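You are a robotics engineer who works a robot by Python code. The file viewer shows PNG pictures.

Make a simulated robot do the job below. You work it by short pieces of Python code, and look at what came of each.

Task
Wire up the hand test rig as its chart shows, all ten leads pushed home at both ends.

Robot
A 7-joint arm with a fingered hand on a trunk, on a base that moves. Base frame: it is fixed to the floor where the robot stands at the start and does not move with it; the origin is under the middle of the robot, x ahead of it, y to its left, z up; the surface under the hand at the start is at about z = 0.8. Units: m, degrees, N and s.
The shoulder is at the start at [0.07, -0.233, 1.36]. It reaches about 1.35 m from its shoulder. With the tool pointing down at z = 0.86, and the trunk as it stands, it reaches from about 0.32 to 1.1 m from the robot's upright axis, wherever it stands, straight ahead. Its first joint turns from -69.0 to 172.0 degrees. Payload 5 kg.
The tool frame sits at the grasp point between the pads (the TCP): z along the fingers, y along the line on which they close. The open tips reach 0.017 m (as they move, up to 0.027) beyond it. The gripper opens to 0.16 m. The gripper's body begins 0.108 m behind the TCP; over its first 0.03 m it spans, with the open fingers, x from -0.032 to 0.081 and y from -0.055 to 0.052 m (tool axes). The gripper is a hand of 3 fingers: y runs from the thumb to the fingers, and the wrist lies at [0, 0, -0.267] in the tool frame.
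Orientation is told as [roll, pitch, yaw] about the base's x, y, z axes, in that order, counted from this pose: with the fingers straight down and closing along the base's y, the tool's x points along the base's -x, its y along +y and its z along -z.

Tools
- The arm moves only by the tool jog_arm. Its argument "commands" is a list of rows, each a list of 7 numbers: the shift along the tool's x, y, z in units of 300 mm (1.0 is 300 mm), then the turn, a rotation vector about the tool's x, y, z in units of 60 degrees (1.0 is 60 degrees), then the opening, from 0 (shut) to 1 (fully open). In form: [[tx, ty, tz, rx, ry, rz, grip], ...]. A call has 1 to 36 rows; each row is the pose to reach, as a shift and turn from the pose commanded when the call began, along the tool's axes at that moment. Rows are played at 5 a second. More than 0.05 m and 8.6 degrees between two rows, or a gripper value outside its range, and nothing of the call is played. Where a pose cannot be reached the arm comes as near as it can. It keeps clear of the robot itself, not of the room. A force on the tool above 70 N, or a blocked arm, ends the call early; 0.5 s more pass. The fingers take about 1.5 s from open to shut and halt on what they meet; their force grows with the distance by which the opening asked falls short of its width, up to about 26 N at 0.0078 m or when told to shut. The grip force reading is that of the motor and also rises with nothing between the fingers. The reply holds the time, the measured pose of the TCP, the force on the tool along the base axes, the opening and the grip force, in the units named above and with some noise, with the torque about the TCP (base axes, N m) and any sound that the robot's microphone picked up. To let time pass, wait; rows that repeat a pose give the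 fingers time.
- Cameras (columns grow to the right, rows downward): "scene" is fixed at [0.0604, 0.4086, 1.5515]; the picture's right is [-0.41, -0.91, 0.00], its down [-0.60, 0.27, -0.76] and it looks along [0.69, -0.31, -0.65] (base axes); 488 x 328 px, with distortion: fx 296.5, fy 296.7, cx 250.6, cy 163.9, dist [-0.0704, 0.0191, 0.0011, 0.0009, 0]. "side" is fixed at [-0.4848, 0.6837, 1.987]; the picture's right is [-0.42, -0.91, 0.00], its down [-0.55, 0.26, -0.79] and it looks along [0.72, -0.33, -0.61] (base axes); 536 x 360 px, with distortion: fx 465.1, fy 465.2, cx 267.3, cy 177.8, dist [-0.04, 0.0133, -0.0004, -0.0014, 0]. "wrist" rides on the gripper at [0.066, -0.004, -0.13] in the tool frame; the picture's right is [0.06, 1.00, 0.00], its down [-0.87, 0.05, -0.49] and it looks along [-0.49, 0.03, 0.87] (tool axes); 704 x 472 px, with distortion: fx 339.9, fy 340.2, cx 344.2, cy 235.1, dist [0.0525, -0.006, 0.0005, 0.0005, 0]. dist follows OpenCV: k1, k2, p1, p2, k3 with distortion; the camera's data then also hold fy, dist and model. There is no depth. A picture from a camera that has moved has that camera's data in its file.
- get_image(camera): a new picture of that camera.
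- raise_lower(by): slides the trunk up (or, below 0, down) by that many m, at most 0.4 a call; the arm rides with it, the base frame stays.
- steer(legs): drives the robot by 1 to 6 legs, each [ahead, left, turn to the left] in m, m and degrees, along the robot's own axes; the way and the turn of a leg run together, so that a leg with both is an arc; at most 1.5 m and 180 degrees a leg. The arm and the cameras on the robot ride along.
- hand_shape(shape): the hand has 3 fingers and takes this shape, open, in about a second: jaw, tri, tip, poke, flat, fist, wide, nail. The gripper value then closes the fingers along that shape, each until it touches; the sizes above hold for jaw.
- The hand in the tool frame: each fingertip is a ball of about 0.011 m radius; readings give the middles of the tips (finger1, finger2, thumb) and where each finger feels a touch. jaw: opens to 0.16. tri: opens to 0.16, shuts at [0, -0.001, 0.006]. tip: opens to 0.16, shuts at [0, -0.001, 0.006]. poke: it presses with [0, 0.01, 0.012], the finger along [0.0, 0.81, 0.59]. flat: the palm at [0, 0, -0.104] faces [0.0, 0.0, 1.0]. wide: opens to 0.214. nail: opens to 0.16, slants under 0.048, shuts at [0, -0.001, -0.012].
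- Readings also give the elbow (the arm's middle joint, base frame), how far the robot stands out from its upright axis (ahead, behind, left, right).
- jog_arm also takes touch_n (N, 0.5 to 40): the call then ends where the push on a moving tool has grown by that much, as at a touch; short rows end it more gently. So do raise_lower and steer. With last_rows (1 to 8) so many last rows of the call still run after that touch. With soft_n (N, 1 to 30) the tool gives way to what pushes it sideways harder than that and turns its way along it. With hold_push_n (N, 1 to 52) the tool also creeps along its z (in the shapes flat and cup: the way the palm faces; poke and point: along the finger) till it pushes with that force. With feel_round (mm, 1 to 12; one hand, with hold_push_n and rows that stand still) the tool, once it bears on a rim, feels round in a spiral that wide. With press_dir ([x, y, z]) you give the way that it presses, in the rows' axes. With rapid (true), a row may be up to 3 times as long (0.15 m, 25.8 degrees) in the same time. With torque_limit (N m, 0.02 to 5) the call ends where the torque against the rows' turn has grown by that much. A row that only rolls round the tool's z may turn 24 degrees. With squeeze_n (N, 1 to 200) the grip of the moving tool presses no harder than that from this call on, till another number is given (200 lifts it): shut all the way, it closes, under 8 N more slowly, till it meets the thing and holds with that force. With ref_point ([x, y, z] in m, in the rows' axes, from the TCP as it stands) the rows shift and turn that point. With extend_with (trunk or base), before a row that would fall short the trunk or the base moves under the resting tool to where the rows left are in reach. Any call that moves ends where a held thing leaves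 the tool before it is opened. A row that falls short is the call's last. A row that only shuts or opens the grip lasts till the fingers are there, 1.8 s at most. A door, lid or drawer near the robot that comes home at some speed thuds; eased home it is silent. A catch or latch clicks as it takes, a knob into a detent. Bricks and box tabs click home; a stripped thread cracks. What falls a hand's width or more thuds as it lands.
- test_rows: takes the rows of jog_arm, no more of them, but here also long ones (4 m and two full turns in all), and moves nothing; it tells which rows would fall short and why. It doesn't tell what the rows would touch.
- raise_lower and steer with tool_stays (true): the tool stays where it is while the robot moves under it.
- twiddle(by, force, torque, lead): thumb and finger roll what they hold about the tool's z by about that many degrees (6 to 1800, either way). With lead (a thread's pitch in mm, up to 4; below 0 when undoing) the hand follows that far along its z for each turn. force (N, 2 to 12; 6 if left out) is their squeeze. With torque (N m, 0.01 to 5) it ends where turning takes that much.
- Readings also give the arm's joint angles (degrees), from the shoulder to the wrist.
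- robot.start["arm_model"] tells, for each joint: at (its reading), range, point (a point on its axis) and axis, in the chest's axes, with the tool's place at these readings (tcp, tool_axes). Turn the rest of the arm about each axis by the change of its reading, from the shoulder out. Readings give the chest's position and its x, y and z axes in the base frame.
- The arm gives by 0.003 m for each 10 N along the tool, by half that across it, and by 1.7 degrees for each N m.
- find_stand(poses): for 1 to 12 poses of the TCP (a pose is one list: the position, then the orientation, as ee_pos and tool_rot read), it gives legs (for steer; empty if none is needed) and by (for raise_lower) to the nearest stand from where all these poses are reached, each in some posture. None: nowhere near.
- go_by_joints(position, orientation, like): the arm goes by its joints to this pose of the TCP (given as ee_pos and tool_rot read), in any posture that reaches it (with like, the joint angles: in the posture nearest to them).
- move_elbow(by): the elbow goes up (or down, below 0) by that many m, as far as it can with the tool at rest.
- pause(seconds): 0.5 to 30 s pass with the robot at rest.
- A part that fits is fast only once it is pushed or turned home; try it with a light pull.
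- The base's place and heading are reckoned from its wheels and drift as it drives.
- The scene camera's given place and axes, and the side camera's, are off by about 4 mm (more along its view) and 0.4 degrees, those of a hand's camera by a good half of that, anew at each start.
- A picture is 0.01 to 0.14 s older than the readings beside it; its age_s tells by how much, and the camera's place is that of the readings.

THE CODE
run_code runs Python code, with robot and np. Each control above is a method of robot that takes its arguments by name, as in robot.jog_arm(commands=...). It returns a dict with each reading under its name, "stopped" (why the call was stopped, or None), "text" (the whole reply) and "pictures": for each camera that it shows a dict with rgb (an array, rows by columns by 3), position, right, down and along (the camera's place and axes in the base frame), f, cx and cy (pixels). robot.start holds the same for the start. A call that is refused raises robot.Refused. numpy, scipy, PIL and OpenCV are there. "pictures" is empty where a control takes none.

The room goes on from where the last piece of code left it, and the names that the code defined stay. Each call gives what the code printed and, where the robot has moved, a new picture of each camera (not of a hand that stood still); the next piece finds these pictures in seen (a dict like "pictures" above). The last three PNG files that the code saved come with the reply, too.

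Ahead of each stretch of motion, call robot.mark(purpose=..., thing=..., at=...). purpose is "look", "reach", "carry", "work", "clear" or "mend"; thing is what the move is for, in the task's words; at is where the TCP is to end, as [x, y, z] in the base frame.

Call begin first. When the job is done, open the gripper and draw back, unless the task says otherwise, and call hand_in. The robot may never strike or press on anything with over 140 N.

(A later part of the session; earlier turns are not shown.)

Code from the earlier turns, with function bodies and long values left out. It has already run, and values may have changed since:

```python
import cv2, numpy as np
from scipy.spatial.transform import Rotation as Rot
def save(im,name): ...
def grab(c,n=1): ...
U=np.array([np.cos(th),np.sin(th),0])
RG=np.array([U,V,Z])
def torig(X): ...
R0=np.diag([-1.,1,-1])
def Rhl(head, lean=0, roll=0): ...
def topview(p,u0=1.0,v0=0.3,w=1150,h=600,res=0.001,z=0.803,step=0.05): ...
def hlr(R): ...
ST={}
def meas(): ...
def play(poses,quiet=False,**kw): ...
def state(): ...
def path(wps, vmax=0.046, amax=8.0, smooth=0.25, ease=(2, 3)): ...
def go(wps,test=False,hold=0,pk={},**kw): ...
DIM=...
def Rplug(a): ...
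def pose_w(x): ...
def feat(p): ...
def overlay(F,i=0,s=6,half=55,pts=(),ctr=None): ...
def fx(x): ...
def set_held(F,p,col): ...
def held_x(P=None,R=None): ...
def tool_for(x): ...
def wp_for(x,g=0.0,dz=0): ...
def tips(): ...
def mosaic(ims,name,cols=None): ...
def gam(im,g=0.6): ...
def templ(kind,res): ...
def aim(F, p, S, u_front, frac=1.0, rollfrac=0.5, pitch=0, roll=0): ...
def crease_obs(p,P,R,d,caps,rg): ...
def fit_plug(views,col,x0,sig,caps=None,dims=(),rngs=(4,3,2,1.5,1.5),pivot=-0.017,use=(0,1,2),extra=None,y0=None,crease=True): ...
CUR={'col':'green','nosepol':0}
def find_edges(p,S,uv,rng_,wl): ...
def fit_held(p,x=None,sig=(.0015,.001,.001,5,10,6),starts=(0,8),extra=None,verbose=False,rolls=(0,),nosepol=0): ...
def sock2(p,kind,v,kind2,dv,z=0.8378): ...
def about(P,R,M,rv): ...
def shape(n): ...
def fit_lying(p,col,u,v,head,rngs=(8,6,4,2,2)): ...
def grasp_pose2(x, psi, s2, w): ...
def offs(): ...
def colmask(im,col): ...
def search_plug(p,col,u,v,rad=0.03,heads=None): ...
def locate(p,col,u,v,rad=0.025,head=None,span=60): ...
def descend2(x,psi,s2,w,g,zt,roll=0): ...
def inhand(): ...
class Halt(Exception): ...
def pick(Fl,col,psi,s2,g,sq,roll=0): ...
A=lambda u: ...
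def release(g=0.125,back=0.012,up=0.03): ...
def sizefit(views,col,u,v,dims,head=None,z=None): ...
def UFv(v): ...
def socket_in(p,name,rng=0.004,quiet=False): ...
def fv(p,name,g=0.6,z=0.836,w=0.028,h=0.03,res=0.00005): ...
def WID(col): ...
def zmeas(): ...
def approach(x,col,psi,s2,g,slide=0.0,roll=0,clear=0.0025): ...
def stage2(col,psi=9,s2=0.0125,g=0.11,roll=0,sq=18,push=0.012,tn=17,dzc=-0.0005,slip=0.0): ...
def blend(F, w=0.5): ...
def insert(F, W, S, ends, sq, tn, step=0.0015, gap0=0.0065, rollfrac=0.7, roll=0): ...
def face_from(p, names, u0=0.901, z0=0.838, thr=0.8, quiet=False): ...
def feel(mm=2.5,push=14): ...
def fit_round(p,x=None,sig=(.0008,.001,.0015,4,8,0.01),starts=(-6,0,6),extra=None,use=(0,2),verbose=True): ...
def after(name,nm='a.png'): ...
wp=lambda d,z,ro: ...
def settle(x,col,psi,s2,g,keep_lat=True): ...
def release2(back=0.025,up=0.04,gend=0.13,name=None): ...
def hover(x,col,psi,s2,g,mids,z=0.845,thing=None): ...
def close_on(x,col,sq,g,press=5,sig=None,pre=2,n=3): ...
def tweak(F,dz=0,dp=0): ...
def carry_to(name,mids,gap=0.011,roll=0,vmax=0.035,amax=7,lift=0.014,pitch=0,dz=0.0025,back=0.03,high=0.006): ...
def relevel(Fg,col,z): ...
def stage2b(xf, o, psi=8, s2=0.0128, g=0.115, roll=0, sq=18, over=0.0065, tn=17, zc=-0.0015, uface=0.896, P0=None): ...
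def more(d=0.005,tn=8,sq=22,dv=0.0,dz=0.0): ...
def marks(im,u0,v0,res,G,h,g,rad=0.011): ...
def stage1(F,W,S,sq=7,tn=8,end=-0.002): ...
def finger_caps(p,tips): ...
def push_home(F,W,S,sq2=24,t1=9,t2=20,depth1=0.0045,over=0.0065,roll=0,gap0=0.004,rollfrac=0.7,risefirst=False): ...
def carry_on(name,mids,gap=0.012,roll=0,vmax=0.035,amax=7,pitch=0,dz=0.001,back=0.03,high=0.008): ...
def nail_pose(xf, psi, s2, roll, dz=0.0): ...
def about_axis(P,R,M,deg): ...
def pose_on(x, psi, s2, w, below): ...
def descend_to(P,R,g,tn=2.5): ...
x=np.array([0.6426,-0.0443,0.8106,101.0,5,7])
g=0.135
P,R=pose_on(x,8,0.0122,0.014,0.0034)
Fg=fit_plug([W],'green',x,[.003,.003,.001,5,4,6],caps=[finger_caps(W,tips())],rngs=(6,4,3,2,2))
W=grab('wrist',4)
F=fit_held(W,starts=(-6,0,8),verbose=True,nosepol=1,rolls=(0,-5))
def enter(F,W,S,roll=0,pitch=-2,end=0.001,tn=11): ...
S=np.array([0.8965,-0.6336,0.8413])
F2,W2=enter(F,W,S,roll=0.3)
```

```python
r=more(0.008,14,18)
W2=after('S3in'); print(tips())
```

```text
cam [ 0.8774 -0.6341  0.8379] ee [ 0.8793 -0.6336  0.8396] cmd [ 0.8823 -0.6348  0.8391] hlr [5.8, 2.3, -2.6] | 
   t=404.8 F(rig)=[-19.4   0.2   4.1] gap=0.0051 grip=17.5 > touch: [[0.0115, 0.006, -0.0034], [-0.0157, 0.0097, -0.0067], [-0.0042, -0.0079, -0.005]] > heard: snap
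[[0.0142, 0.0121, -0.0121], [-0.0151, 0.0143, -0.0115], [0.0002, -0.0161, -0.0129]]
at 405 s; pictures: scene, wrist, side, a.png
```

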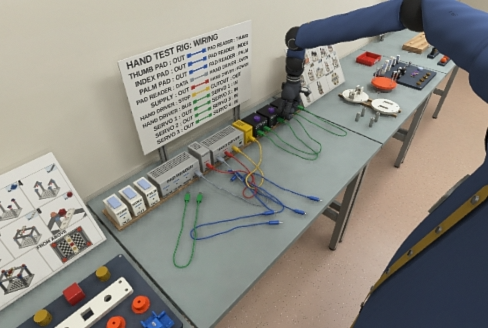

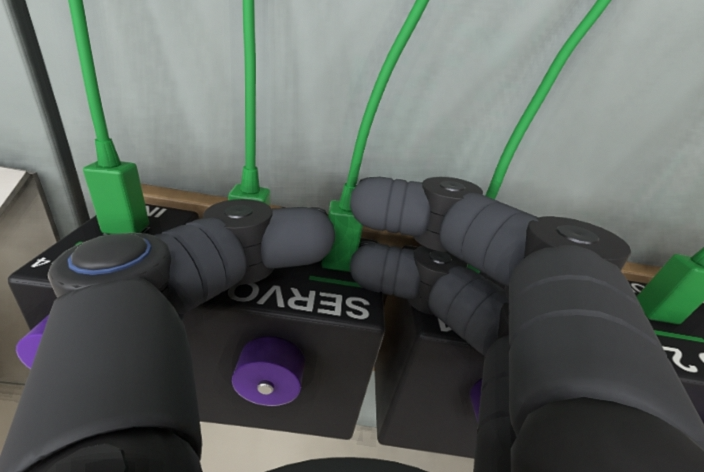

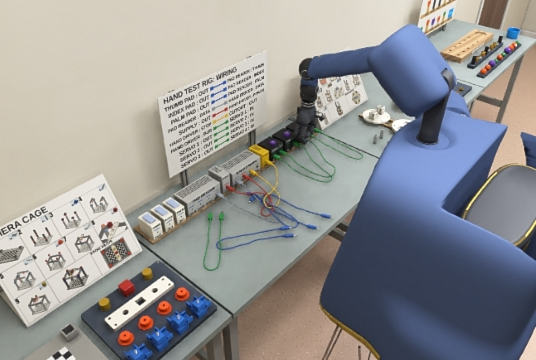

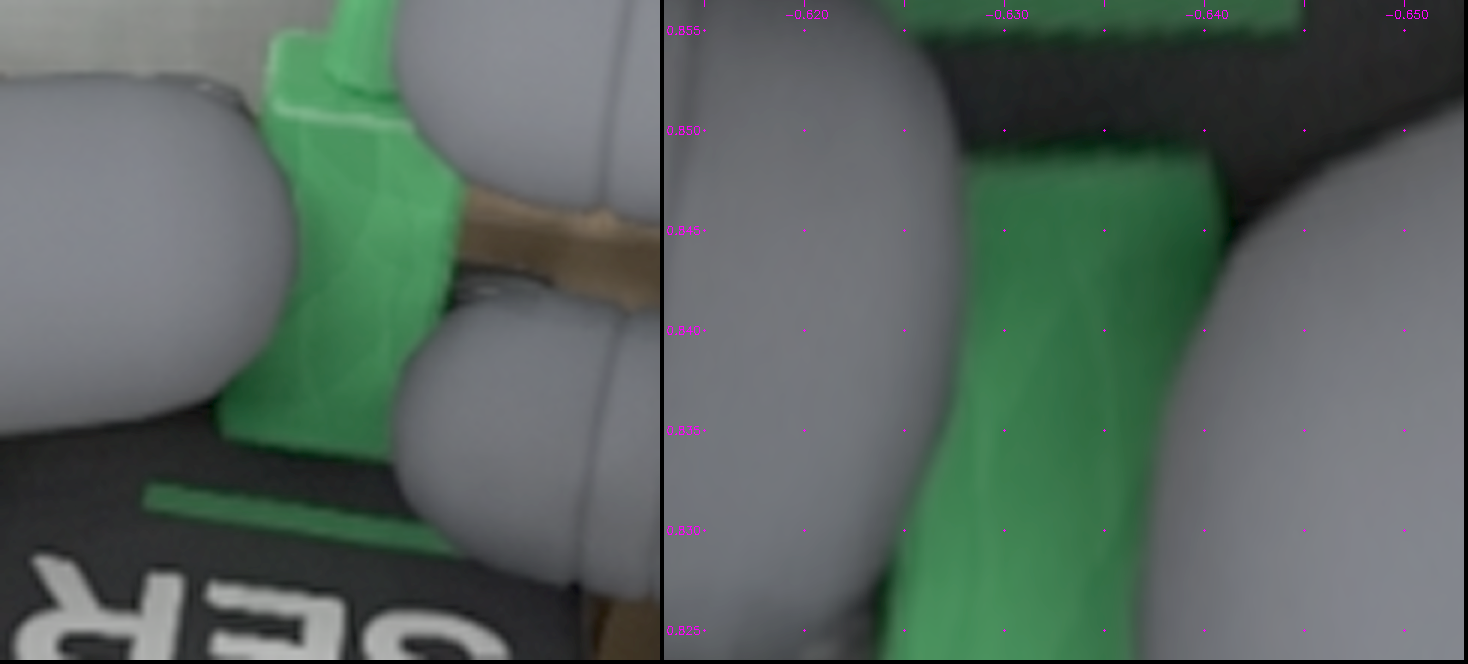

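```python
r=release2(name='green lead plug in SERVO 3 IN',gend=0.135,back=0.02,up=0.04)
W6=grab('wrist',2); save(W6['rgb'],'b.png')
W=hover([0.8245,-0.0527,0,-48.5],'green',8,0.010,0.135,[[0.80,-0.57,0.905,0,0,0,0.135],[0.795,-0.14,0.905,-33,0,0,0.135]],z=0.848,thing='first plug of the last green lead')
Fl=locate(W,'green',0.815,-0.042,0.01,-48,25)
G,h=grasp_pose2(Fl['x'],8,0.010,0.014)
im=marks(topview(W,0.90,0.05,750,700,0.0002,z=0.806,step=0.01),0.90,0.05,0.0002,G,h,0.135)
mosaic([overlay(Fl),im],'a.png',2)
```

```text
cam [ 0.8595 -0.6357  0.8798] ee [ 0.8608 -0.6338  0.8792] cmd [ 0.8565 -0.6348  0.8791] hlr [5.8, 2.4, -2.5] | 
   t=406.7 F(rig)=[ 0.1 -0.   0.3] gap=0.0218 grip=0.0 
cam [ 0.807  -0.0341  0.8482] ee [ 0.8085 -0.0349  0.848 ] cmd [ 0.8087 -0.0363  0.8477] hlr [-40.3, -0.4, 0.1] | 
   t=410.5 F(rig)=[-0.3  0.3 -0.1] gap=0.0218 grip=0.1 
search [  1.327   0.825  -0.052 -48.   ]
lying [0.8231, -0.0518, 0.807, -49.4, 0.5, -1.2] score 0.91 n 145
at 410 s; pictures: scene, wrist, side, b.png, a.png
```

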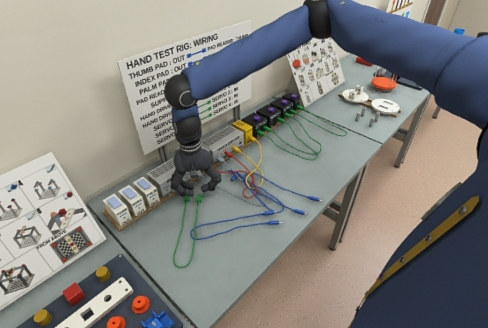

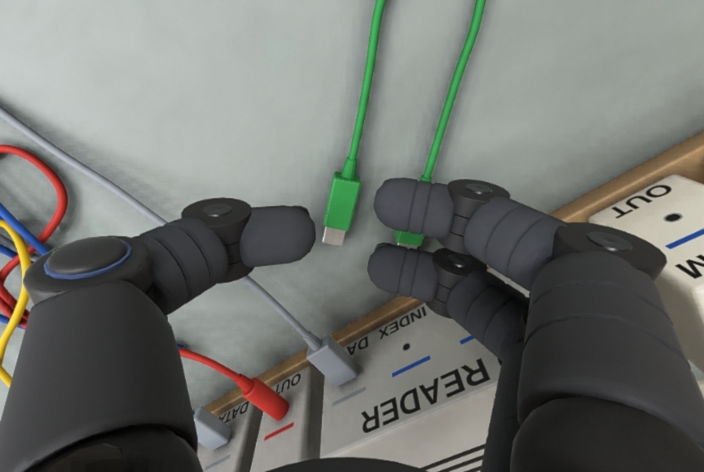

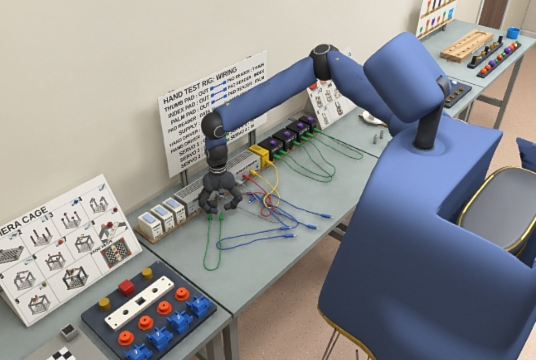

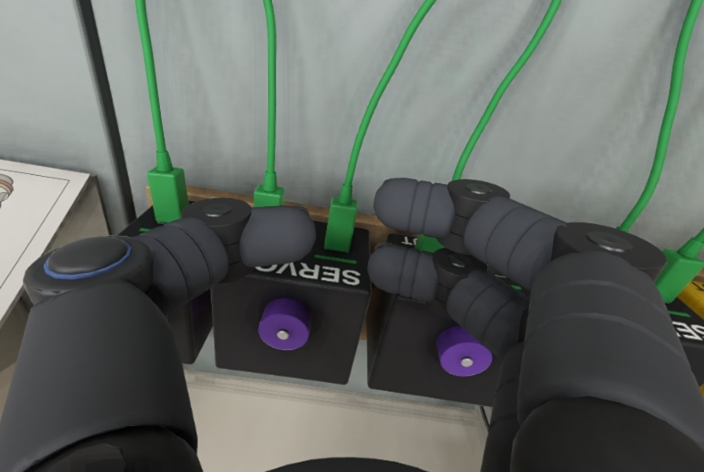

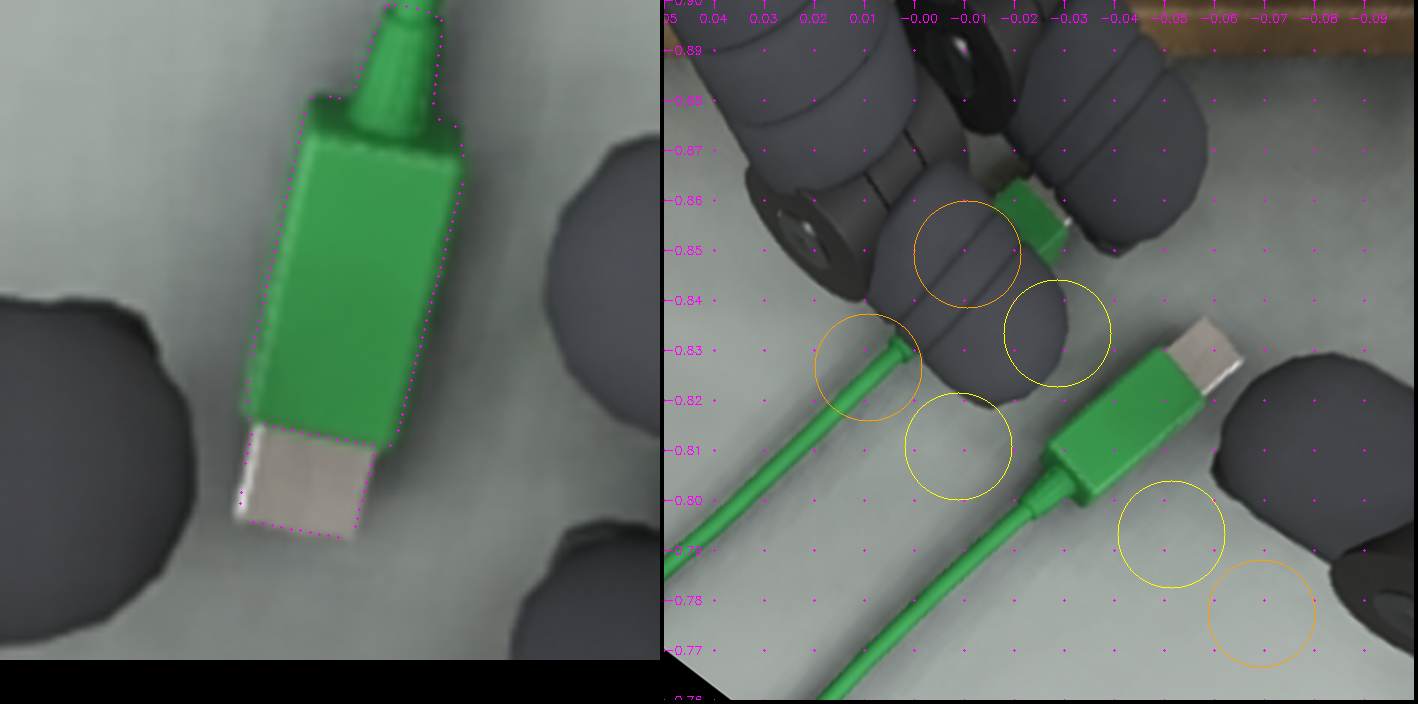

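```python
import sys,dis
print(sys.version)
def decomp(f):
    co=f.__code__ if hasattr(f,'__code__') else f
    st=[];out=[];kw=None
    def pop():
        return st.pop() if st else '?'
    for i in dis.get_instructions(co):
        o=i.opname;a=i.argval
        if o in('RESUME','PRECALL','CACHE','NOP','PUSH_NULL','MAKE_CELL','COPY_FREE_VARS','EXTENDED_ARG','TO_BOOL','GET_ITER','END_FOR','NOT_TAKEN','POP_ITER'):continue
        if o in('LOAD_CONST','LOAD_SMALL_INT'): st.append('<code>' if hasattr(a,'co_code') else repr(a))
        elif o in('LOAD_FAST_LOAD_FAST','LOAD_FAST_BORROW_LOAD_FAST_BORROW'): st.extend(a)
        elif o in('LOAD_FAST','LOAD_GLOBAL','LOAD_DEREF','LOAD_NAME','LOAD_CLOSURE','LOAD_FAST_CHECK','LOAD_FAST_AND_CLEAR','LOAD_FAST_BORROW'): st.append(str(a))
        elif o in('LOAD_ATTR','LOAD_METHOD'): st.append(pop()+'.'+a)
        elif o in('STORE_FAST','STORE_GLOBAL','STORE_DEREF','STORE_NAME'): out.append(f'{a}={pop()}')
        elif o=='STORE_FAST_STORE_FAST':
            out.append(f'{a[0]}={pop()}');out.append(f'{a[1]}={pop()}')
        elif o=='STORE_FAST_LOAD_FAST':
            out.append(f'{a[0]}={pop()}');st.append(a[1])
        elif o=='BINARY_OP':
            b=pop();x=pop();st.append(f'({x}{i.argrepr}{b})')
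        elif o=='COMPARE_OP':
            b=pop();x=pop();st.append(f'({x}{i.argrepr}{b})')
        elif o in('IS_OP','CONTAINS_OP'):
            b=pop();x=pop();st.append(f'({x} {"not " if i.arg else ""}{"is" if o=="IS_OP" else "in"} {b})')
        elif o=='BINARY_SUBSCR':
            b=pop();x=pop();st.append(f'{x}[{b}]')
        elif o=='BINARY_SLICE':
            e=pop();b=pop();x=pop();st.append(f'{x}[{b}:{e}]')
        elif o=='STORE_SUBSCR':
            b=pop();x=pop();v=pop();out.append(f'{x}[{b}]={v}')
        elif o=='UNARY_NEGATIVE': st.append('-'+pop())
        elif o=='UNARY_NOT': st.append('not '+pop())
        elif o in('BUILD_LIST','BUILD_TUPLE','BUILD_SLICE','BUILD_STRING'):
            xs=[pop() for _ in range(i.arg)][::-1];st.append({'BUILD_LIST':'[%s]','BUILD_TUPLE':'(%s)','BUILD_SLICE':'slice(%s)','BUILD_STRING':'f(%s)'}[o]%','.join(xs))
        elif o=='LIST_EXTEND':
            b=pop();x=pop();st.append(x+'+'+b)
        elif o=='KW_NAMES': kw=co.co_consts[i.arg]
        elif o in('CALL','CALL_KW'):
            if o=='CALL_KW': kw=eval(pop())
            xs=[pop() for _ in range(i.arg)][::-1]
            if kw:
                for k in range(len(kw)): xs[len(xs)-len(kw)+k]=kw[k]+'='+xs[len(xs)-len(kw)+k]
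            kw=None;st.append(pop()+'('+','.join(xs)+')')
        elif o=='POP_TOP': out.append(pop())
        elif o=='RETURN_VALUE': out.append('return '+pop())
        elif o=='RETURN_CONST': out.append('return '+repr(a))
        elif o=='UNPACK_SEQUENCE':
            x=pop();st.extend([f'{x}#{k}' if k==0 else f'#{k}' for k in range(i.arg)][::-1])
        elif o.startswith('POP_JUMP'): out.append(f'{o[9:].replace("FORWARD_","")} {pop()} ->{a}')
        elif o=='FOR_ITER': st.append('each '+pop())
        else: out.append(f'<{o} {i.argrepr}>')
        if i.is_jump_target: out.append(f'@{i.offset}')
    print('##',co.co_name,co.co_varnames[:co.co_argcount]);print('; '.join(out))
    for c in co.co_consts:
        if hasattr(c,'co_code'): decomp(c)
for f in (go,play,path,state,meas,offs,grasp_pose2,pose_on,descend_to,enter,more,relevel,carry_to,carry_on): decomp(f)
```

```text
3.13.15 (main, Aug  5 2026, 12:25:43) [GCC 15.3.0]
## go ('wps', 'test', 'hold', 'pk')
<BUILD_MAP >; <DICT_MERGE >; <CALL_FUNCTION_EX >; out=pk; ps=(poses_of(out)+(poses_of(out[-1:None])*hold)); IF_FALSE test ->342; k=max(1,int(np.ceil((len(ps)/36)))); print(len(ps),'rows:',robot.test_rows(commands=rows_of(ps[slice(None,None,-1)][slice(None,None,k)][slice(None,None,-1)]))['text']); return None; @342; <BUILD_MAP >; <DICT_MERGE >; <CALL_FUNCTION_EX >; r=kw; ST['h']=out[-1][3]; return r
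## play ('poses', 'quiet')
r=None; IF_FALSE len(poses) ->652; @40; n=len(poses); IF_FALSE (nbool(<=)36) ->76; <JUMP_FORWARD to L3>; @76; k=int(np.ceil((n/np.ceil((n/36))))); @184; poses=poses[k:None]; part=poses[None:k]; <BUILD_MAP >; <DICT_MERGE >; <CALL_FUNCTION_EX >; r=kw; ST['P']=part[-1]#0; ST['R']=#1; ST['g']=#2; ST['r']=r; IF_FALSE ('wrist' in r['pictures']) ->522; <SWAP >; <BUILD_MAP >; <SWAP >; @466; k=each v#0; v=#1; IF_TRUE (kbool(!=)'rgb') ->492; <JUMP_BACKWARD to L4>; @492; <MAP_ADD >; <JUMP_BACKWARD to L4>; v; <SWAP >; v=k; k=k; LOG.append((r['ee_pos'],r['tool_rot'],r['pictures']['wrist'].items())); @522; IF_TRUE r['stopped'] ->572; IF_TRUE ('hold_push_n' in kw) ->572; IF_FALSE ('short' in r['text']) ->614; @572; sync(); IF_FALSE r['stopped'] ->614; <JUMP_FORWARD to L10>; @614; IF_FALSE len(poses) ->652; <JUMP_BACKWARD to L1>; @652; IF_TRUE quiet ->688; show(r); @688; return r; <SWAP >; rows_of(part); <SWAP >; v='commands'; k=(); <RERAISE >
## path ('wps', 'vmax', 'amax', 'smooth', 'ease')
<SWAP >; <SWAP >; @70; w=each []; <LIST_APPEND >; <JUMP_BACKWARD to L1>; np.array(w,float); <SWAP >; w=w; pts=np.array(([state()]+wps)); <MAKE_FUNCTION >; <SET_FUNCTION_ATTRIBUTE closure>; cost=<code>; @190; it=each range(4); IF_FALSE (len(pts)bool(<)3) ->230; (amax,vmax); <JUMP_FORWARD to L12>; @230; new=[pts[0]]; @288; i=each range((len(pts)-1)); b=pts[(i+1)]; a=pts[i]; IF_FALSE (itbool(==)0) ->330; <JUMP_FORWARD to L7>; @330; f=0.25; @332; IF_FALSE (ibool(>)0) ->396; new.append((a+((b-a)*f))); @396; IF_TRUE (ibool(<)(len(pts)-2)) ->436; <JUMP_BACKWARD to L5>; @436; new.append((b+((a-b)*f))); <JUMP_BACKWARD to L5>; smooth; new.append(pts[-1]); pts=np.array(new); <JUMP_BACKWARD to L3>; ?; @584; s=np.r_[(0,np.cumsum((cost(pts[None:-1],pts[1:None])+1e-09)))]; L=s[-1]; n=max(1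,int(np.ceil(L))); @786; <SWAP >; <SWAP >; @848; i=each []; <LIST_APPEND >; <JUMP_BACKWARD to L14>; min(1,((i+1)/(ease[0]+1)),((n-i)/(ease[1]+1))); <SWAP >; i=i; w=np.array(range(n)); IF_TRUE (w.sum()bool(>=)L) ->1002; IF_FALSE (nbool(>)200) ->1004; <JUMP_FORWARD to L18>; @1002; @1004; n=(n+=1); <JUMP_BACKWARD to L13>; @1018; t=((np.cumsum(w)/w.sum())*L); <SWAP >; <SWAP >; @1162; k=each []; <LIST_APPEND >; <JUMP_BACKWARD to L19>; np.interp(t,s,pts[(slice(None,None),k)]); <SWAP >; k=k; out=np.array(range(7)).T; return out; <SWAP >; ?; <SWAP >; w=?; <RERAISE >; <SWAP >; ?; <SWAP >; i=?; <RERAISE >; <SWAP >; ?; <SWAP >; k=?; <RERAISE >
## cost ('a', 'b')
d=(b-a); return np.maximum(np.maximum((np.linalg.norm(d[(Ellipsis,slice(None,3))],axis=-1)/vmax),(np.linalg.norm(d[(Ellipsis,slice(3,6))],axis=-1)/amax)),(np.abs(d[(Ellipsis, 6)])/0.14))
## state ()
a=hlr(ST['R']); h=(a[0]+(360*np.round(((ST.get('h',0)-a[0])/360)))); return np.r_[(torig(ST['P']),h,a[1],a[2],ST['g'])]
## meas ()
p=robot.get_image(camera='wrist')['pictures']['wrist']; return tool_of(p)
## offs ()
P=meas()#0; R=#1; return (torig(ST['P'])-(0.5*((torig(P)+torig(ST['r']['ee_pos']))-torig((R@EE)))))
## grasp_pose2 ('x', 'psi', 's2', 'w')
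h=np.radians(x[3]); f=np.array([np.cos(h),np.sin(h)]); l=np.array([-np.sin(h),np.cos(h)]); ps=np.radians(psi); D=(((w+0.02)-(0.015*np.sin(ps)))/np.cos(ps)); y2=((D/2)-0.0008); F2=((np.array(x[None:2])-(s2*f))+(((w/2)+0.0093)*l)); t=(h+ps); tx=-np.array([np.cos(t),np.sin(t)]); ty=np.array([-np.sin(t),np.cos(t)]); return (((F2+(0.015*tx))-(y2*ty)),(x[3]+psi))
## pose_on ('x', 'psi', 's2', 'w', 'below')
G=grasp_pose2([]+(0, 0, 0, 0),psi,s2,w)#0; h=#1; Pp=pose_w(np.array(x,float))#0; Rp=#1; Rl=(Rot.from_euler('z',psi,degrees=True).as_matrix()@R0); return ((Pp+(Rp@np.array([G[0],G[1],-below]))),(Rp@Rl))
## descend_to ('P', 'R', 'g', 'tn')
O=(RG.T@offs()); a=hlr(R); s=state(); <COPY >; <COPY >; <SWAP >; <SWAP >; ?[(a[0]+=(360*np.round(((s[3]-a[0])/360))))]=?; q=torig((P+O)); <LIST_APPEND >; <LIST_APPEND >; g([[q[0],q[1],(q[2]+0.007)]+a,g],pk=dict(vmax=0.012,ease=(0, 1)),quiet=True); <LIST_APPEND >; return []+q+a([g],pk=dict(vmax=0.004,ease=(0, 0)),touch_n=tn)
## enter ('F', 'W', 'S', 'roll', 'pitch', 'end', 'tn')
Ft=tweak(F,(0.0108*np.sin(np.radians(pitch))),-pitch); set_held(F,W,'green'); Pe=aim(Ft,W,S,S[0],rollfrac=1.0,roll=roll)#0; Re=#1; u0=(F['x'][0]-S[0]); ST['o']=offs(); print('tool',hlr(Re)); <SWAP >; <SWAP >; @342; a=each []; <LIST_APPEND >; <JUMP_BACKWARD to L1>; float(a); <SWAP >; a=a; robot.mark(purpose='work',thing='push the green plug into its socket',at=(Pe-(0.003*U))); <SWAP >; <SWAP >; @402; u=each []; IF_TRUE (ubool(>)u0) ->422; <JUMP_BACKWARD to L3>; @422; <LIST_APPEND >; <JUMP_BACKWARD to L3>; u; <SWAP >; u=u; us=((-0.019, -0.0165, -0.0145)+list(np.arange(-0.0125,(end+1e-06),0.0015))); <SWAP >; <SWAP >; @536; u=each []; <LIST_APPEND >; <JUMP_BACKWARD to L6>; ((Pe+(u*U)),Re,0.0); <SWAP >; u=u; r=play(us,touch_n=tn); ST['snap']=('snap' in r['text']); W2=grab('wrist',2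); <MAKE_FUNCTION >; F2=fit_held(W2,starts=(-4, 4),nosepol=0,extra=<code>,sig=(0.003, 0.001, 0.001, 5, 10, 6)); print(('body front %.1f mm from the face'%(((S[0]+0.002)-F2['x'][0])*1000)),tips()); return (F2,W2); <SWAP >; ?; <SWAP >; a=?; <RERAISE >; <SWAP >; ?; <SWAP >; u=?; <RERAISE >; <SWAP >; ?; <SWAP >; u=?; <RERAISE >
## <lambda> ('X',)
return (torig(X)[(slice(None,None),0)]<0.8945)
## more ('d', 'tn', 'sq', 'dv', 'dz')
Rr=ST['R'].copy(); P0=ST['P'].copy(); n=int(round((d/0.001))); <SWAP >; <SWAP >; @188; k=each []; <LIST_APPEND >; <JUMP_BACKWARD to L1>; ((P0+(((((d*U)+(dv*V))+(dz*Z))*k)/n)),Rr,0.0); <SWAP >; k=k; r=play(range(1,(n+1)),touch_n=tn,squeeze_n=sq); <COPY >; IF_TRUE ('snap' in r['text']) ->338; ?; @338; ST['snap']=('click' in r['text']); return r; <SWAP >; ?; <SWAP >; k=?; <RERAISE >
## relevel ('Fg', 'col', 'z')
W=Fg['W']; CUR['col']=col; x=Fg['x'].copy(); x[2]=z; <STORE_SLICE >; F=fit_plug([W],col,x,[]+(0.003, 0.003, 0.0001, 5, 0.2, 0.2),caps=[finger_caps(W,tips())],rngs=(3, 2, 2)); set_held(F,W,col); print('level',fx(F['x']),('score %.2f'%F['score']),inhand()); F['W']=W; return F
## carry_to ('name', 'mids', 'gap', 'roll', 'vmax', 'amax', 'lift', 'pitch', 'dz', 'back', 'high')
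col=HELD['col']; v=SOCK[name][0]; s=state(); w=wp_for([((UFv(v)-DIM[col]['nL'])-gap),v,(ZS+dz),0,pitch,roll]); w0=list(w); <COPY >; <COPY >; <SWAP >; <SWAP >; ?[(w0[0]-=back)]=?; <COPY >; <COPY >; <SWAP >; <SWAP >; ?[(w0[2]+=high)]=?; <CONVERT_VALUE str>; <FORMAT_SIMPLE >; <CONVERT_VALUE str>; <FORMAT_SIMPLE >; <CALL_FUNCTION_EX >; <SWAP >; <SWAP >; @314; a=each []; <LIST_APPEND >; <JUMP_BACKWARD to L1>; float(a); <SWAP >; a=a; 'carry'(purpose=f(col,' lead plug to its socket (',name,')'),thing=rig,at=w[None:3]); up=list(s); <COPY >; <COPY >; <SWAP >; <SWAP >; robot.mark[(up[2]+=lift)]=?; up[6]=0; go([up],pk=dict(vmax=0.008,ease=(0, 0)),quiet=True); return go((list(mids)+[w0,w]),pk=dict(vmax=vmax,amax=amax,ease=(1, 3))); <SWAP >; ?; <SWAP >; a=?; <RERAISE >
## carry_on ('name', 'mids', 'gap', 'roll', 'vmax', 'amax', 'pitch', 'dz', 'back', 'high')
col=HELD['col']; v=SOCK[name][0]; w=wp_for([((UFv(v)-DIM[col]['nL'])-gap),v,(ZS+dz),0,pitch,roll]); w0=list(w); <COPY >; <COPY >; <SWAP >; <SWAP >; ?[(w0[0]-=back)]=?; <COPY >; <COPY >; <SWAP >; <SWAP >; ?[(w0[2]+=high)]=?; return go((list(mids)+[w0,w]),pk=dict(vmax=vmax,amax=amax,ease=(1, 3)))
at 410 s; pictures: none, as the robot has not moved
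```

```python
for f in (hover,approach,close_on,settle,push_home,release2,after,aim,locate,fit_lying,fit_round,fit_held,socket_in,inhand,set_held,held_x,tool_for,wp_for,tweak,marks,Rhl,feel,fv,topview,WID,tips): decomp(f)
print(DIM)
```

```text
; 'clear'; @204; <SWAP >; <SWAP >; @256; a=each []; <LIST_APPEND >; <JUMP_BACKWARD to L2>; float(a); <SWAP >; a=a; ?(purpose=robot.mark,thing=('%s lead plug'%HELD['col']),at=((P0-(back*U))+(up*Z))); IF_FALSE (HELD['col']bool(!=)'yellow') ->332; <JUMP_FORWARD to L5>; @332; g0=0.08; @334; st=[(0, 0, 0.0),(0.0005,0.001,g0),(0.001,0.003,(g0+0.022)),(0.002,0.007,(g0+0.044)),(0.006,0.015,gend),((back*0.7),(up*0.7),gend),(back,up,gend)]; <SWAP >; <SWAP >; @440; b=each []#0; z=#1; g=#2; <LIST_APPEND >; <JUMP_BACKWARD to L6>; (((P0-(b*U))+(z*Z)),Rr,g); <SWAP >; g=g; z=z; b=b; return play(st); <SWAP >; 0.06; <SWAP >; a=?; <RERAISE >; <SWAP >; ?; <SWAP >; g=?; z=?; b=?; <RERAISE >
## after ('name', 'nm')
Wx=grab('wrist',3); mosaic([gam(crop(Wx['rgb'],(285, 195, 395, 305),6),0.6),fv(Wx,name,w=0.04,h=0.033,z=0.84)],nm,2); return Wx
## aim ('F', 'p', 'S', 'u_front', 'frac', 'rollfrac', 'pitch', 'roll')
Pm=tool_of(p)#0; Rm=#1; x=F['x']; Pd=pose_w([u_front,S[1],S[2],0,pitch,(roll+((x[5]-roll)*(1-rollfrac)))])#0; Rd=#1; D=(Rd@F['R'].T); Pn=(Pd+(D@(Pm-F['P']))); return ((ST['P']+(Pn-Pm)),(D@ST['R']))
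## locate ('p', 'col', 'u', 'v', 'rad', 'head', 'span')
IF_NOT_NONE head ->26; <JUMP_FORWARD to L2>; @26; @84; b=p(col,u,v,rad,None,np.arange((head-span),((head+span)+1),5)); print('search',np.round(b,3)); <CALL_INTRINSIC_1 INTRINSIC_LIST_TO_TUPLE>; <BUILD_MAP >; <CALL_FUNCTION_EX >; return (5, 4, 3, 2, 2)
## fit_lying ('p', 'col', 'u', 'v', 'head', 'rngs')
CUR['col']=col; d=DIM[col]; IF_FALSE (colbool(==)'green') ->56; <JUMP_FORWARD to L2>; @56; @102; z=(0.006+(d.get('H',d['W'])/2)); F=fit_plug([p],col,[u,v,z,head,0,0],[]+(0.004, 0.004, 0.0003, 8, 1, 1),caps=[finger_caps(p,tips())],rngs=rngs); print('lying',fx(F['x']),('score %.2f n %d'%(F['score'],F['n']))); return F
## fit_round ('p', 'x', 'sig', 'starts', 'extra', 'use', 'verbose')
IF_NOT_NONE x ->42; <CALL_FUNCTION_EX >; <JUMP_FORWARD to L2>; @42; x=x; @44; Fs=[]; CUR['col']=HELD['col']; @86; s=each starts; F=fit_plug([p],HELD['col'],x,sig,caps=[finger_caps(p,tips())],y0=[0,0,0,0,s,0],extra=extra,rngs=(4, 3, 2, 2, 2),dims=('W',),use=use); Fs.append(F); IF_TRUE verbose ->242; <JUMP_BACKWARD to L3>; @242; print('   ',fx(F['x']),round(F['score'],2),F['n']); <JUMP_BACKWARD to L3>; tool_of(p); <MAKE_FUNCTION >; F=max(Fs,key=<code>); print('fit',fx(F['x']),('score %.2f n %d'%(F['score'],F['n'])),('W %.1f'%(F['d']['W']*1000.0)),'tip',np.round(torig((F['P']+(F['R'][(slice(None,None),0)]*F['d']['nL']))),4)); return F
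## <lambda> ('F',)
return F['score']
## fit_held ('p', 'x', 'sig', 'starts', 'extra', 'verbose', 'rolls', 'nosepol')
IF_NOT_NONE x ->42; <CALL_FUNCTION_EX >; <JUMP_FORWARD to L2>; @42; x=x; @44; Fs=[]; CUR['col']=HELD['col']; CUR['nosepol']=nosepol; @104; ro=each rolls; @114; s=each starts; F=fit_plug([p],HELD['col'],x,sig,caps=[finger_caps(p,tips())],y0=[0,0,0,0,s,ro],extra=extra,rngs=(4, 3, 2, 2, 2),dims=('W', 'nW')); Fs.append(F); IF_TRUE verbose ->266; <JUMP_BACKWARD to L4>; @266; print('   ',fx(F['x']),round(F['score'],2),F['n']); <JUMP_BACKWARD to L4>; tool_of(p); <JUMP_BACKWARD to L3>; held_x; CUR['nosepol']=0; <MAKE_FUNCTION >; F=max(Fs,key=<code>); print('fit',fx(F['x']),('score %.2f n %d'%(F['score'],F['n'])),('W %.1f %.1f'%((F['d']['W']*1000.0),(F['d']['nW']*1000.0))),'tip',np.round(torig((F['P']+(F['R'][(slice(None,None),0)]*F['d']['nL']))),4)); return F
## <lambda> ('F',)
return F['score']
## socket_in ('p', 'name', 'rng', 'quiet')
v=SOCK[name]#0; kind=#1; P=tool_of(p)#0; R=#1; e=(0.5*(P-(np.array(ST['r']['ee_pos'])-(R@EE)))); uv=find_socket(p,kind,v,z=ZS,uf=UFv(v),rng=rng)#0; c=#1; X=#2; C=np.array(p['position']); d=ray(p,uv); X0=(rig(UFv(v),X[1],ZS)+e); S=torig((C+(d*((X0-C)@d)))); IF_TRUE quiet ->510; print('socket',name,np.round(S,4),'in plane',np.round(X,4),('match %.2f'%c)); @510; return (S,c)
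## inhand ()
<SWAP >; <SWAP >; @32; t=each []; <LIST_APPEND >; <JUMP_BACKWARD to L1>; np.round(((HELD['R'].T@(np.array(t)-HELD['p']))*1000),1).tolist(); <SWAP >; t=t; return tips(); <SWAP >; ?; <SWAP >; t=?; <RERAISE >
## set_held ('F', 'p', 'col')
P=tool_of(p)#0; R=#1; HELD.update(p=(R.T@(F['P']-P)),R=(R.T@F['R']),col=col); return None
## held_x ('P', 'R')
IF_NOT_NONE P ->32; P=meas()#0; R=#1; @32; return pose_x((P+(R@HELD['p'])),(R@HELD['R']))
## tool_for ('x',)
Pp=pose_w(np.array(x,float))#0; Rp=#1; R=(Rp@HELD['R'].T); return ((Pp-(R@HELD['p'])),R)
## wp_for ('x', 'g', 'dz')
P=tool_for(x)#0; R=#1; a=hlr(R); <COPY >; <COPY >; <SWAP >; <SWAP >; ?[(a[0]+=(360*np.round(((x[3]-a[0])/360))))]=?; return ((list((torig(P)+[0,0,dz]))+list(a))+[g])
## tweak ('F', 'dz', 'dp')
G=dict(F); x=F['x'].copy(); <COPY >; <COPY >; <SWAP >; <SWAP >; ?[(x[2]+=dz)]=?; <COPY >; <COPY >; <SWAP >; <SWAP >; ?[(x[4]+=dp)]=?; G['x']=x; G['P']=pose_w(x)#0; G['R']=#1; return G
## marks ('im', 'u0', 'v0', 'res', 'G', 'h', 'g', 'rad')
t=np.radians(h); f=np.array([np.cos(t),np.sin(t)]); l=np.array([-np.sin(t),np.cos(t)]); y=((g*0.08)+0.011); @308; a=each ((0.015, 1), (-0.015, 1), (0, -1))#0; s=#1; c=((G+(a*f))+((s*y)*l)); cv2.circle(im,(int(((v0-c[1])/res)),int(((u0-c[0])/res))),int((rad/res)),(255, 255, 0),1); IF_TRUE (SH['shape']bool(==)'nail') ->522; <JUMP_BACKWARD to L1>; @522; c=(c+((s*0.024)*l)); cv2.circle(im,(int(((v0-c[1])/res)),int(((u0-c[0])/res))),int((rad/res)),(255, 160, 0),1); <JUMP_BACKWARD to L1>; ?; return im
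## Rhl ('head', 'lean', 'roll')
return (((Rot.from_euler('z',(head+np.degrees(th)),degrees=True).as_matrix()@Rot.from_euler('y',-lean,degrees=True).as_matrix())@Rot.from_euler('x',roll,degrees=True).as_matrix())@R0)
## feel ('mm', 'push')
d=(ST['R'].T@U); <SWAP >; <SWAP >; @124; a=each []; <LIST_APPEND >; <JUMP_BACKWARD to L1>; float(a); <SWAP >; a=a; r=play(([(ST['P'],ST['R'],0.0)]*4),hold_push_n=push,feel_round=mm,press_dir=d); <COPY >; IF_TRUE ('snap' in r['text']) ->214; ?; @214; ST['snap']=('click' in r['text']); return r; <SWAP >; ?; <SWAP >; a=?; <RERAISE >
## fv ('p', 'name', 'g', 'z', 'w', 'h', 'res')
v=SOCK[name][0]; IF_FALSE (wbool(<)0.04) ->88; <JUMP_FORWARD to L2>; @88; @90; return faceview(p(v,z,z=UFv(v),uf=h,h=w,w=res,res=0.002,step=0.005),g)
## topview ('p', 'u0', 'v0', 'w', 'h', 'res', 'z', 'step')
im=warp(p,rig(u0,v0,z),-V,-U,w,h,res).copy(); @208; v=each np.arange((np.floor((v0/step))*step),(v0-(w*res)),-step); k=int(round(((v0-v)/res))); cv2.putText(im,('%.2f'%v),((k-15),22),0,0.4,(255, 0, 255),1); cv2.line(im,(k,0),(k,8),(255, 0, 255)); @494; u=each np.arange((np.floor((u0/step))*step),(u0-(h*res)),-step); cv2.circle(im,(k,int(round(((u0-u)/res)))),1,(255, 0, 255),-1); <JUMP_BACKWARD to L2>; ?; <JUMP_BACKWARD to L1>; ?; @720; u=each np.arange((np.floor((u0/step))*step),(u0-(h*res)),-step); k=int(round(((u0-u)/res))); cv2.putText(im,('%.2f'%u),(10,(k+4)),0,0.4,(255, 0, 255),1); cv2.line(im,(0,k),(8,k),(255, 0, 255)); <JUMP_BACKWARD to L5>; ?; return im
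## WID ('col',)
<BUILD_CONST_KEY_MAP >; return ('green', 'grey').get(col,DIM[col]['W'])
## tips ()
return ST['r']['fingertips']
{'green': {'k': 'box', 'L': np.float64(0.02865851614772095), 'W': np.float64(0.014020969244871059), 'H': 0.0115, 'nL': np.float64(0.01081817415589981), 'nW': np.float64(0.010951262855988448), 'nH': 0.0083, 'rL': np.float64(0.010089501385541913), 'r0': np.float64(0.003863527129997189), 'r1': np.float64(0.0026270621332906323), 'cb': np.float64(0.0009313709016543418), 'b': 0.0007}, 'grey': {'k': 'box', 'L': np.float64(0.028648055183463354), 'W': np.float64(0.016234542140442038), 'H': 0.0096, 'nL': np.float64(0.007655390519118412), 'nW': np.float64(0.01162465093441233), 'nH': 0.0045, 'rL': 0.0098, 'r0': 0.0035, 'r1': 0.00225, 'cb': np.float64(-0.00016400212560915785), 'b': 0.0007}, 'blue': {'k': 'cyl', 'L': 0.028, 'W': 0.012, 'nL': 0.014, 'nW': 0.0035, 'rL': 0.01, 'r0': 0.0039, 'r1': 0.0026}, 'red': {'k': 'cyl', 'L': 0.0286, 'W': 0.0121, 'nL': 0.0082, 'nW': 0.0046, 'rL': 0.0103, 'r0': 0.0038, 'r1': 0.0025}, 'yellow': {'k': 'cyl', 'L': 0.0289, 'W': 0.0144, 'nL': 0.029, 'nW': 0.0058, 'rL': 0.0104, 'r0': 0.004, 'r1': 0.0026}}
at 410 s; pictures: none, as the robot has not moved
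```

```python
for f in (hover,approach,close_on,settle,push_home,insert): decomp(f)
W=grab('wrist',3)
save(W['rgb'],'w.png')
Sc=grab('scene',4)
save(gam(topview(Sc),0.8),'t.png')
print(state(),tips())
```

```text
## hover ('x', 'col', 'psi', 's2', 'g', 'mids', 'z', 'thing')
G=grasp_pose2(x,psi,s2,WID(col))#0; h=#1; o=offs(); <COPY >; IF_TRUE thing ->128; 'reach'; @128; IF_FALSE (SH['shape']bool(==)'nail') ->184; <JUMP_FORWARD to L3>; @184; @186; <SWAP >; <SWAP >; @206; a=each []; <LIST_APPEND >; <JUMP_BACKWARD to L4>; float(a); <SWAP >; a=a; robot.mark(purpose=('%s lead plug'%col),thing=rig,at=G[0](G[1],0.8,0.819)); r=go((list(mids)+[[G[0],G[1],(z+(o[2]*0.7)),h,0,0,g]])); return grab('wrist',4); <SWAP >; ?; <SWAP >; a=?; <RERAISE >
## approach ('x', 'col', 'psi', 's2', 'g', 'slide', 'roll', 'clear')
IF_FALSE (SH['shape']bool(!=)'nail') ->32; <JUMP_FORWARD to L2>; @32; zt=0.7998; @34; G=grasp_pose2(x,psi,s2,WID(col))#0; h=#1; s=state(); h=(h+=(360*np.round(((s[3]-h)/360)))); o=(torig(ST['P'])-torig(meas()[0]))[None:2]; oz=offs()[2]; Gc=(G+o); zt_=(zt+oz); IF_FALSE slide ->876; f=np.array([np.cos(np.radians(x[3])),np.sin(np.radians(x[3]))]); B=(Gc-(slide*f)); <LIST_APPEND >; <LIST_APPEND >; <LIST_APPEND >; <LIST_APPEND >; <LIST_APPEND >; <LIST_APPEND >; <LIST_APPEND >; <LIST_APPEND >; <LIST_APPEND >; <LIST_APPEND >; 0([roll,g],pk=dict(vmax=0.012,ease=(0, 1)),quiet=True); <LIST_APPEND >; <LIST_APPEND >; <LIST_APPEND >; <LIST_APPEND >; <LIST_APPEND >; <LIST_APPEND >; <LIST_APPEND >; <LIST_APPEND >; <LIST_APPEND >; <LIST_APPEND >; <LIST_APPEND >; <LIST_APPEND >; <LIST_APPEND >; <LIST_APPEND >; <LIST_APPEND >; r=h([0,roll,g],pk=dict(vmax=0.005,ease=(0, 0),smooth=0.2),touch_n=5); IF_FALSE r['stopped'] ->874; <RAISE_VARARGS >; <JUMP_FORWARD to L5>; @874; @876; <LIST_APPEND >;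 <LIST_APPEND >; <LIST_APPEND >; <LIST_APPEND >; <LIST_APPEND >; <LIST_APPEND >; <LIST_APPEND >; <LIST_APPEND >; <LIST_APPEND >; <LIST_APPEND >; 0([roll,g],pk=dict(vmax=0.012,ease=(0, 1)),quiet=True); @978; <LIST_APPEND >; <LIST_APPEND >; <LIST_APPEND >; <LIST_APPEND >; <LIST_APPEND >; r=roll([g],pk=dict(vmax=0.004,ease=(0, 0)),touch_n=2.5); IF_FALSE (zmeas()bool(>)(zt+0.0025)) ->1104; <RAISE_VARARGS >; @1104; return r
## close_on ('x', 'col', 'sq', 'g', 'press', 'sig', 'pre', 'n')
r=play((([(ST['P'],ST['R'],g)]*pre)+([(ST['P'],ST['R'],0.0)]*n)),squeeze_n=sq,hold_push_n=press); W=grab('wrist',3); CUR['col']=col; rnd=(DIM[col]['k']=='cyl'); <COPY >; IF_TRUE sig ->248; x; IF_FALSE rnd ->244; <JUMP_FORWARD to L2>; @244; @246; @248; IF_FALSE (colbool(==)'red') ->306; <JUMP_FORWARD to L5>; @306; @308; F=[W](col,0.003,[0.003,0.0005,5,2,0.01,3],[finger_caps(W,tips())],caps=(6, 4, 3, 2, 2),rngs=(0, 2),use=(0, 1, 2)); set_held(F,W,col); print('grasped',fx(F['x']),('score %.2f'%F['score']),inhand()); F['W']=W; return F
## settle ('x', 'col', 'psi', 's2', 'g', 'keep_lat')
G=grasp_pose2(x,psi,s2,WID(col))#0; h=#1; s=state(); h=(h+=(360*np.round(((s[3]-h)/360)))); o=offs(); d=(G-torig(meas()[0])[None:2]); f=np.array([np.cos(np.radians(x[3])),np.sin(np.radians(x[3]))]); IF_FALSE keep_lat ->452; d=(f*(d@f)); @452; Gc=(s[None:2]+d); IF_FALSE (SH['shape']bool(==)'nail') ->510; <JUMP_FORWARD to L3>; @510; zt=(0.819+o[2]); @524; <LIST_APPEND >; <LIST_APPEND >; <LIST_APPEND >; <LIST_APPEND >; <LIST_APPEND >; <LIST_APPEND >; <LIST_APPEND >; <LIST_APPEND >; <LIST_APPEND >; <LIST_APPEND >; r=0([0,g],pk=dict(vmax=0.003,ease=(0, 0),smooth=0.1),touch_n=2.5); IF_FALSE (zmeas()bool(>)((zt-o[2])+0.0025)) ->722; <RAISE_VARARGS >; return None; @722
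## push_home ('F', 'W', 'S', 'sq2', 't1', 't2', 'depth1', 'over', 'roll', 'gap0', 'rollfrac', 'risefirst')
col=HELD['col']; IF_FALSE (colbool(==)'green') ->64; <JUMP_FORWARD to L2>; @64; @66; nL=(0.0022+0); u0=(F['x'][0]-S[0]); u1=max((-nL-gap0),(u0+0.001)); Pe=aim(F,W,S,S[0],rollfrac=rollfrac,roll=roll)#0; Re=#1; ST['home']=(Pe,Re); <SWAP >; <SWAP >; @252; a=each []; <LIST_APPEND >; <JUMP_BACKWARD to L3>; float(a); <SWAP >; a=a; robot.mark(purpose='work',thing=('push the %s plug home'%col),at=Pe); us=([u1,(u1+0.0015)]+list(np.arange((u1+0.003),((-nL+depth1)+1e-06),0.0015))); IF_FALSE ((u1-u0)bool(>)0.004) ->430; us=([(u1-0.002)]+us); @430; IF_FALSE risefirst ->518; <SWAP >; <SWAP >; @468; u=each []; IF_TRUE (ubool(>)(u0+0.004)) ->496; <JUMP_BACKWARD to L6>; @496; <LIST_APPEND >; <JUMP_BACKWARD to L6>; u; <SWAP >; u=u; us=([u0,(u0+0.003)]+us); @518; Pm0=tool_of(W)[0]; <SWAP >; <SWAP >; @570; u=each []; <LIST_APPEND >; <JUMP_BACKWARD to L10>; ((Pe+(u*U)),Re,0.0); <SWAP >; u=u; r=play(us,touch_n=t1); <COPY >; IF_TRUE ('snap' in r['text']) ->670; DIM[col]['nL']; @670; ST['snap']=('click' in r['text']); <MAKE_FUNCTION >; <SET_FUNCTION_ATTRIBUTE closure>; left=<code>; print(('left to go %.1f mm'%left())); IF_FALSE r['stopped'] ->764; return r; @764; IF_FALSE (nLbool(<)0.014) ->780; <JUMP_FORWARD to L15>; @780; st=0.002; @782; <SWAP >; <SWAP >; @868; u=each []; <LIST_APPEND >; <JUMP_BACKWARD to L16>; ((Pe+(u*U)),Re,0.0); <SWAP >; u=u; r=play(np.arange((us[-1]+st),(over+1e-06),st),touch_n=t2,squeeze_n=sq2); <COPY >; <COPY >; <COPY >; IF_TRUE ('snap' in r['text']) ->988; ST['snap']; @988; <SWAP >; <SWAP >; (F,Pm0,S)[(0.0015|=('click' in r['text']))]=?; print(('left to go %.1f mm'%left())); return r; <SWAP >; ?; <SWAP >; a=?; <RERAISE >; <SWAP >; ?; <SWAP >; u=?; <RERAISE >; <SWAP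 >; ?; <SWAP >; u=?; <RERAISE >; <SWAP >; ?; <SWAP >; u=?; <RERAISE >
## <lambda> ()
return (((S[0]-F['x'][0])-(((0.5*(meas()[0]+ST['r']['ee_pos']))-Pm0)@U))*1000)
## insert ('F', 'W', 'S', 'ends', 'sq', 'tn', 'step', 'gap0', 'rollfrac', 'roll')
nL=DIM[HELD['col']]['nL']; u0=(F['x'][0]-S[0]); u1=max((-nL-gap0),(u0+0.001)); us=([u1,(u1+0.002)]+list(np.arange((u1+0.004),(ends+1e-06),step))); <SWAP >; <SWAP >; @208; u=each []; <LIST_APPEND >; <JUMP_BACKWARD to L1>; (aim(F,W,S,(S[0]+u),rollfrac=rollfrac,roll=roll)+(0.0,)); ps=u; u=us; r=play(ps,touch_n=tn,squeeze_n=sq); <COPY >; IF_TRUE ('snap' in r['text']) ->330; ?; @330; ST['snap']=('click' in r['text']); return r; <SWAP >; ?; <SWAP >; u=?; <RERAISE >
[ 8.08730682e-01 -3.63121213e-02  8.47675601e-01 -4.05000000e+01
 -0.00000000e+00  0.00000000e+00  1.35000000e-01] [[0.0153, 0.021, -0.0115], [-0.0158, 0.022, -0.0125], [-0.0003, -0.0228, -0.0129]]
at 410 s; pictures: w.png, t.png
```

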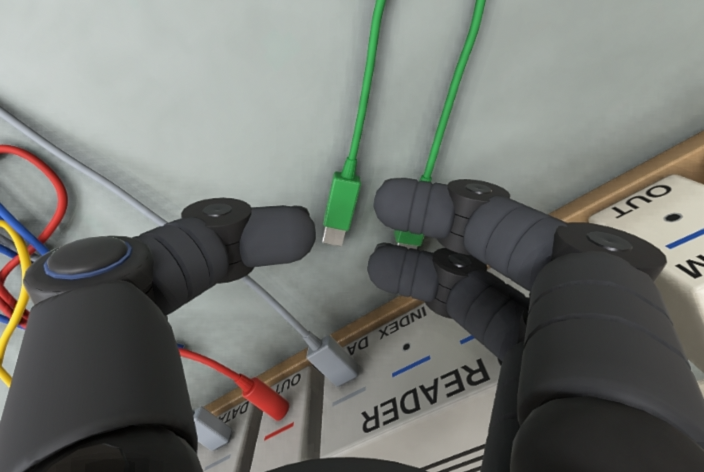

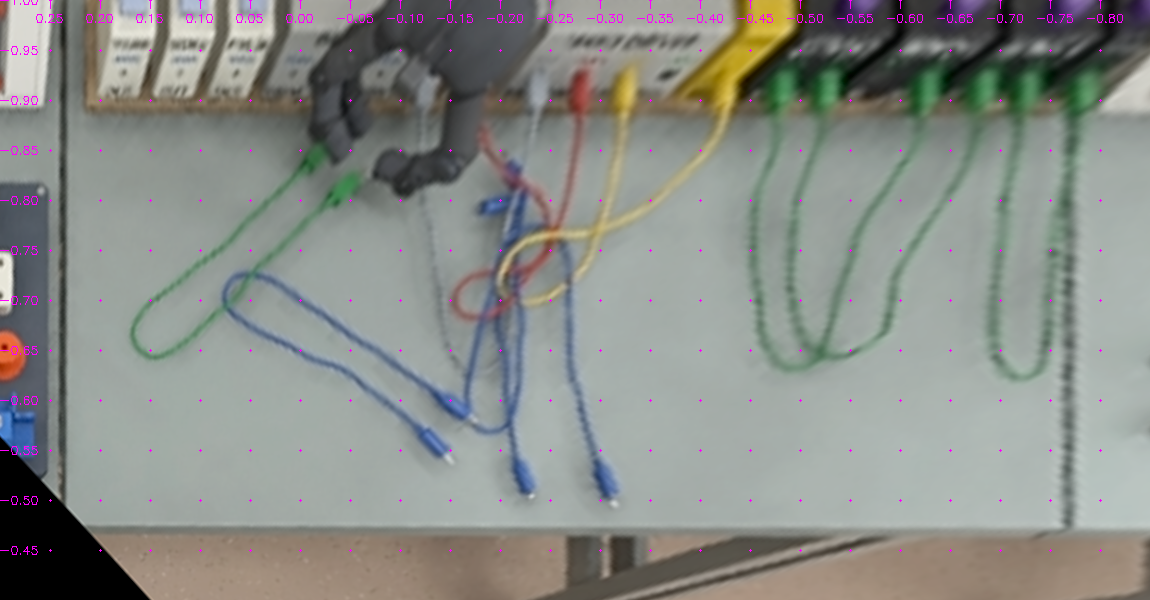

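```python
print(fx(Fl['x']))
Fu=locate(W,'green',0.857,-0.025,0.012,-49,25)
Pg,Rg=pose_on([0.8231,-0.0518,0.8066,-49.4,3,3],8,0.010,0.014,0.0034)
print(torig(Pg),hlr(Rg))
im=topview(W,0.92,0.06,800,720,0.00025,0.807,0.02)
marks(im,0.92,0.06,0.00025,torig(Pg)[:2],hlr(Rg)[0],0.13)
save(im,'t.png')
decomp(release2); decomp(pose_w); decomp(Rplug)
```

```text
[0.8231, -0.0518, 0.807, -49.4, 0.5, -1.2]
search [ 4.05e-01  8.58e-01 -2.60e-02 -4.40e+01]
lying [0.8564, -0.0251, 0.8068, -43.7, 0.0, -0.1] score 0.92 n 11
[ 0.80786374 -0.03521035  0.80197036] [-41.4    3.39   2.55]
## release2 ('back', 'up', 'gend', 'name')
Fr=torig(ST['r']['ft_force']); P0=(ST['P']+(U*min(0,(Fr[0]*0.0003)))); Rr=ST['R']; <COPY >; IF_TRUE name ->204; 'clear'; @204; <SWAP >; <SWAP >; @256; a=each []; <LIST_APPEND >; <JUMP_BACKWARD to L2>; float(a); <SWAP >; a=a; ?(purpose=robot.mark,thing=('%s lead plug'%HELD['col']),at=((P0-(back*U))+(up*Z))); IF_FALSE (HELD['col']bool(!=)'yellow') ->332; <JUMP_FORWARD to L5>; @332; g0=0.08; @334; st=[(0, 0, 0.0),(0.0005,0.001,g0),(0.001,0.003,(g0+0.022)),(0.002,0.007,(g0+0.044)),(0.006,0.015,gend),((back*0.7),(up*0.7),gend),(back,up,gend)]; <SWAP >; <SWAP >; @440; b=each []#0; z=#1; g=#2; <LIST_APPEND >; <JUMP_BACKWARD to L6>; (((P0-(b*U))+(z*Z)),Rr,g); <SWAP >; g=g; z=z; b=b; return play(st); <SWAP >; 0.06; <SWAP >; a=?; <RERAISE >; <SWAP >; ?; <SWAP >; g=?; z=?; b=?; <RERAISE >
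## pose_w ('x',)
<CALL_FUNCTION_EX >; return (x[None:3],Rplug(x[3:6]))
## Rplug ('a',)
return (RG.T@Rot.from_euler('xyz',[a[2],-a[1],a[0]],degrees=True).as_matrix())
at 410 s; pictures: t.png
```

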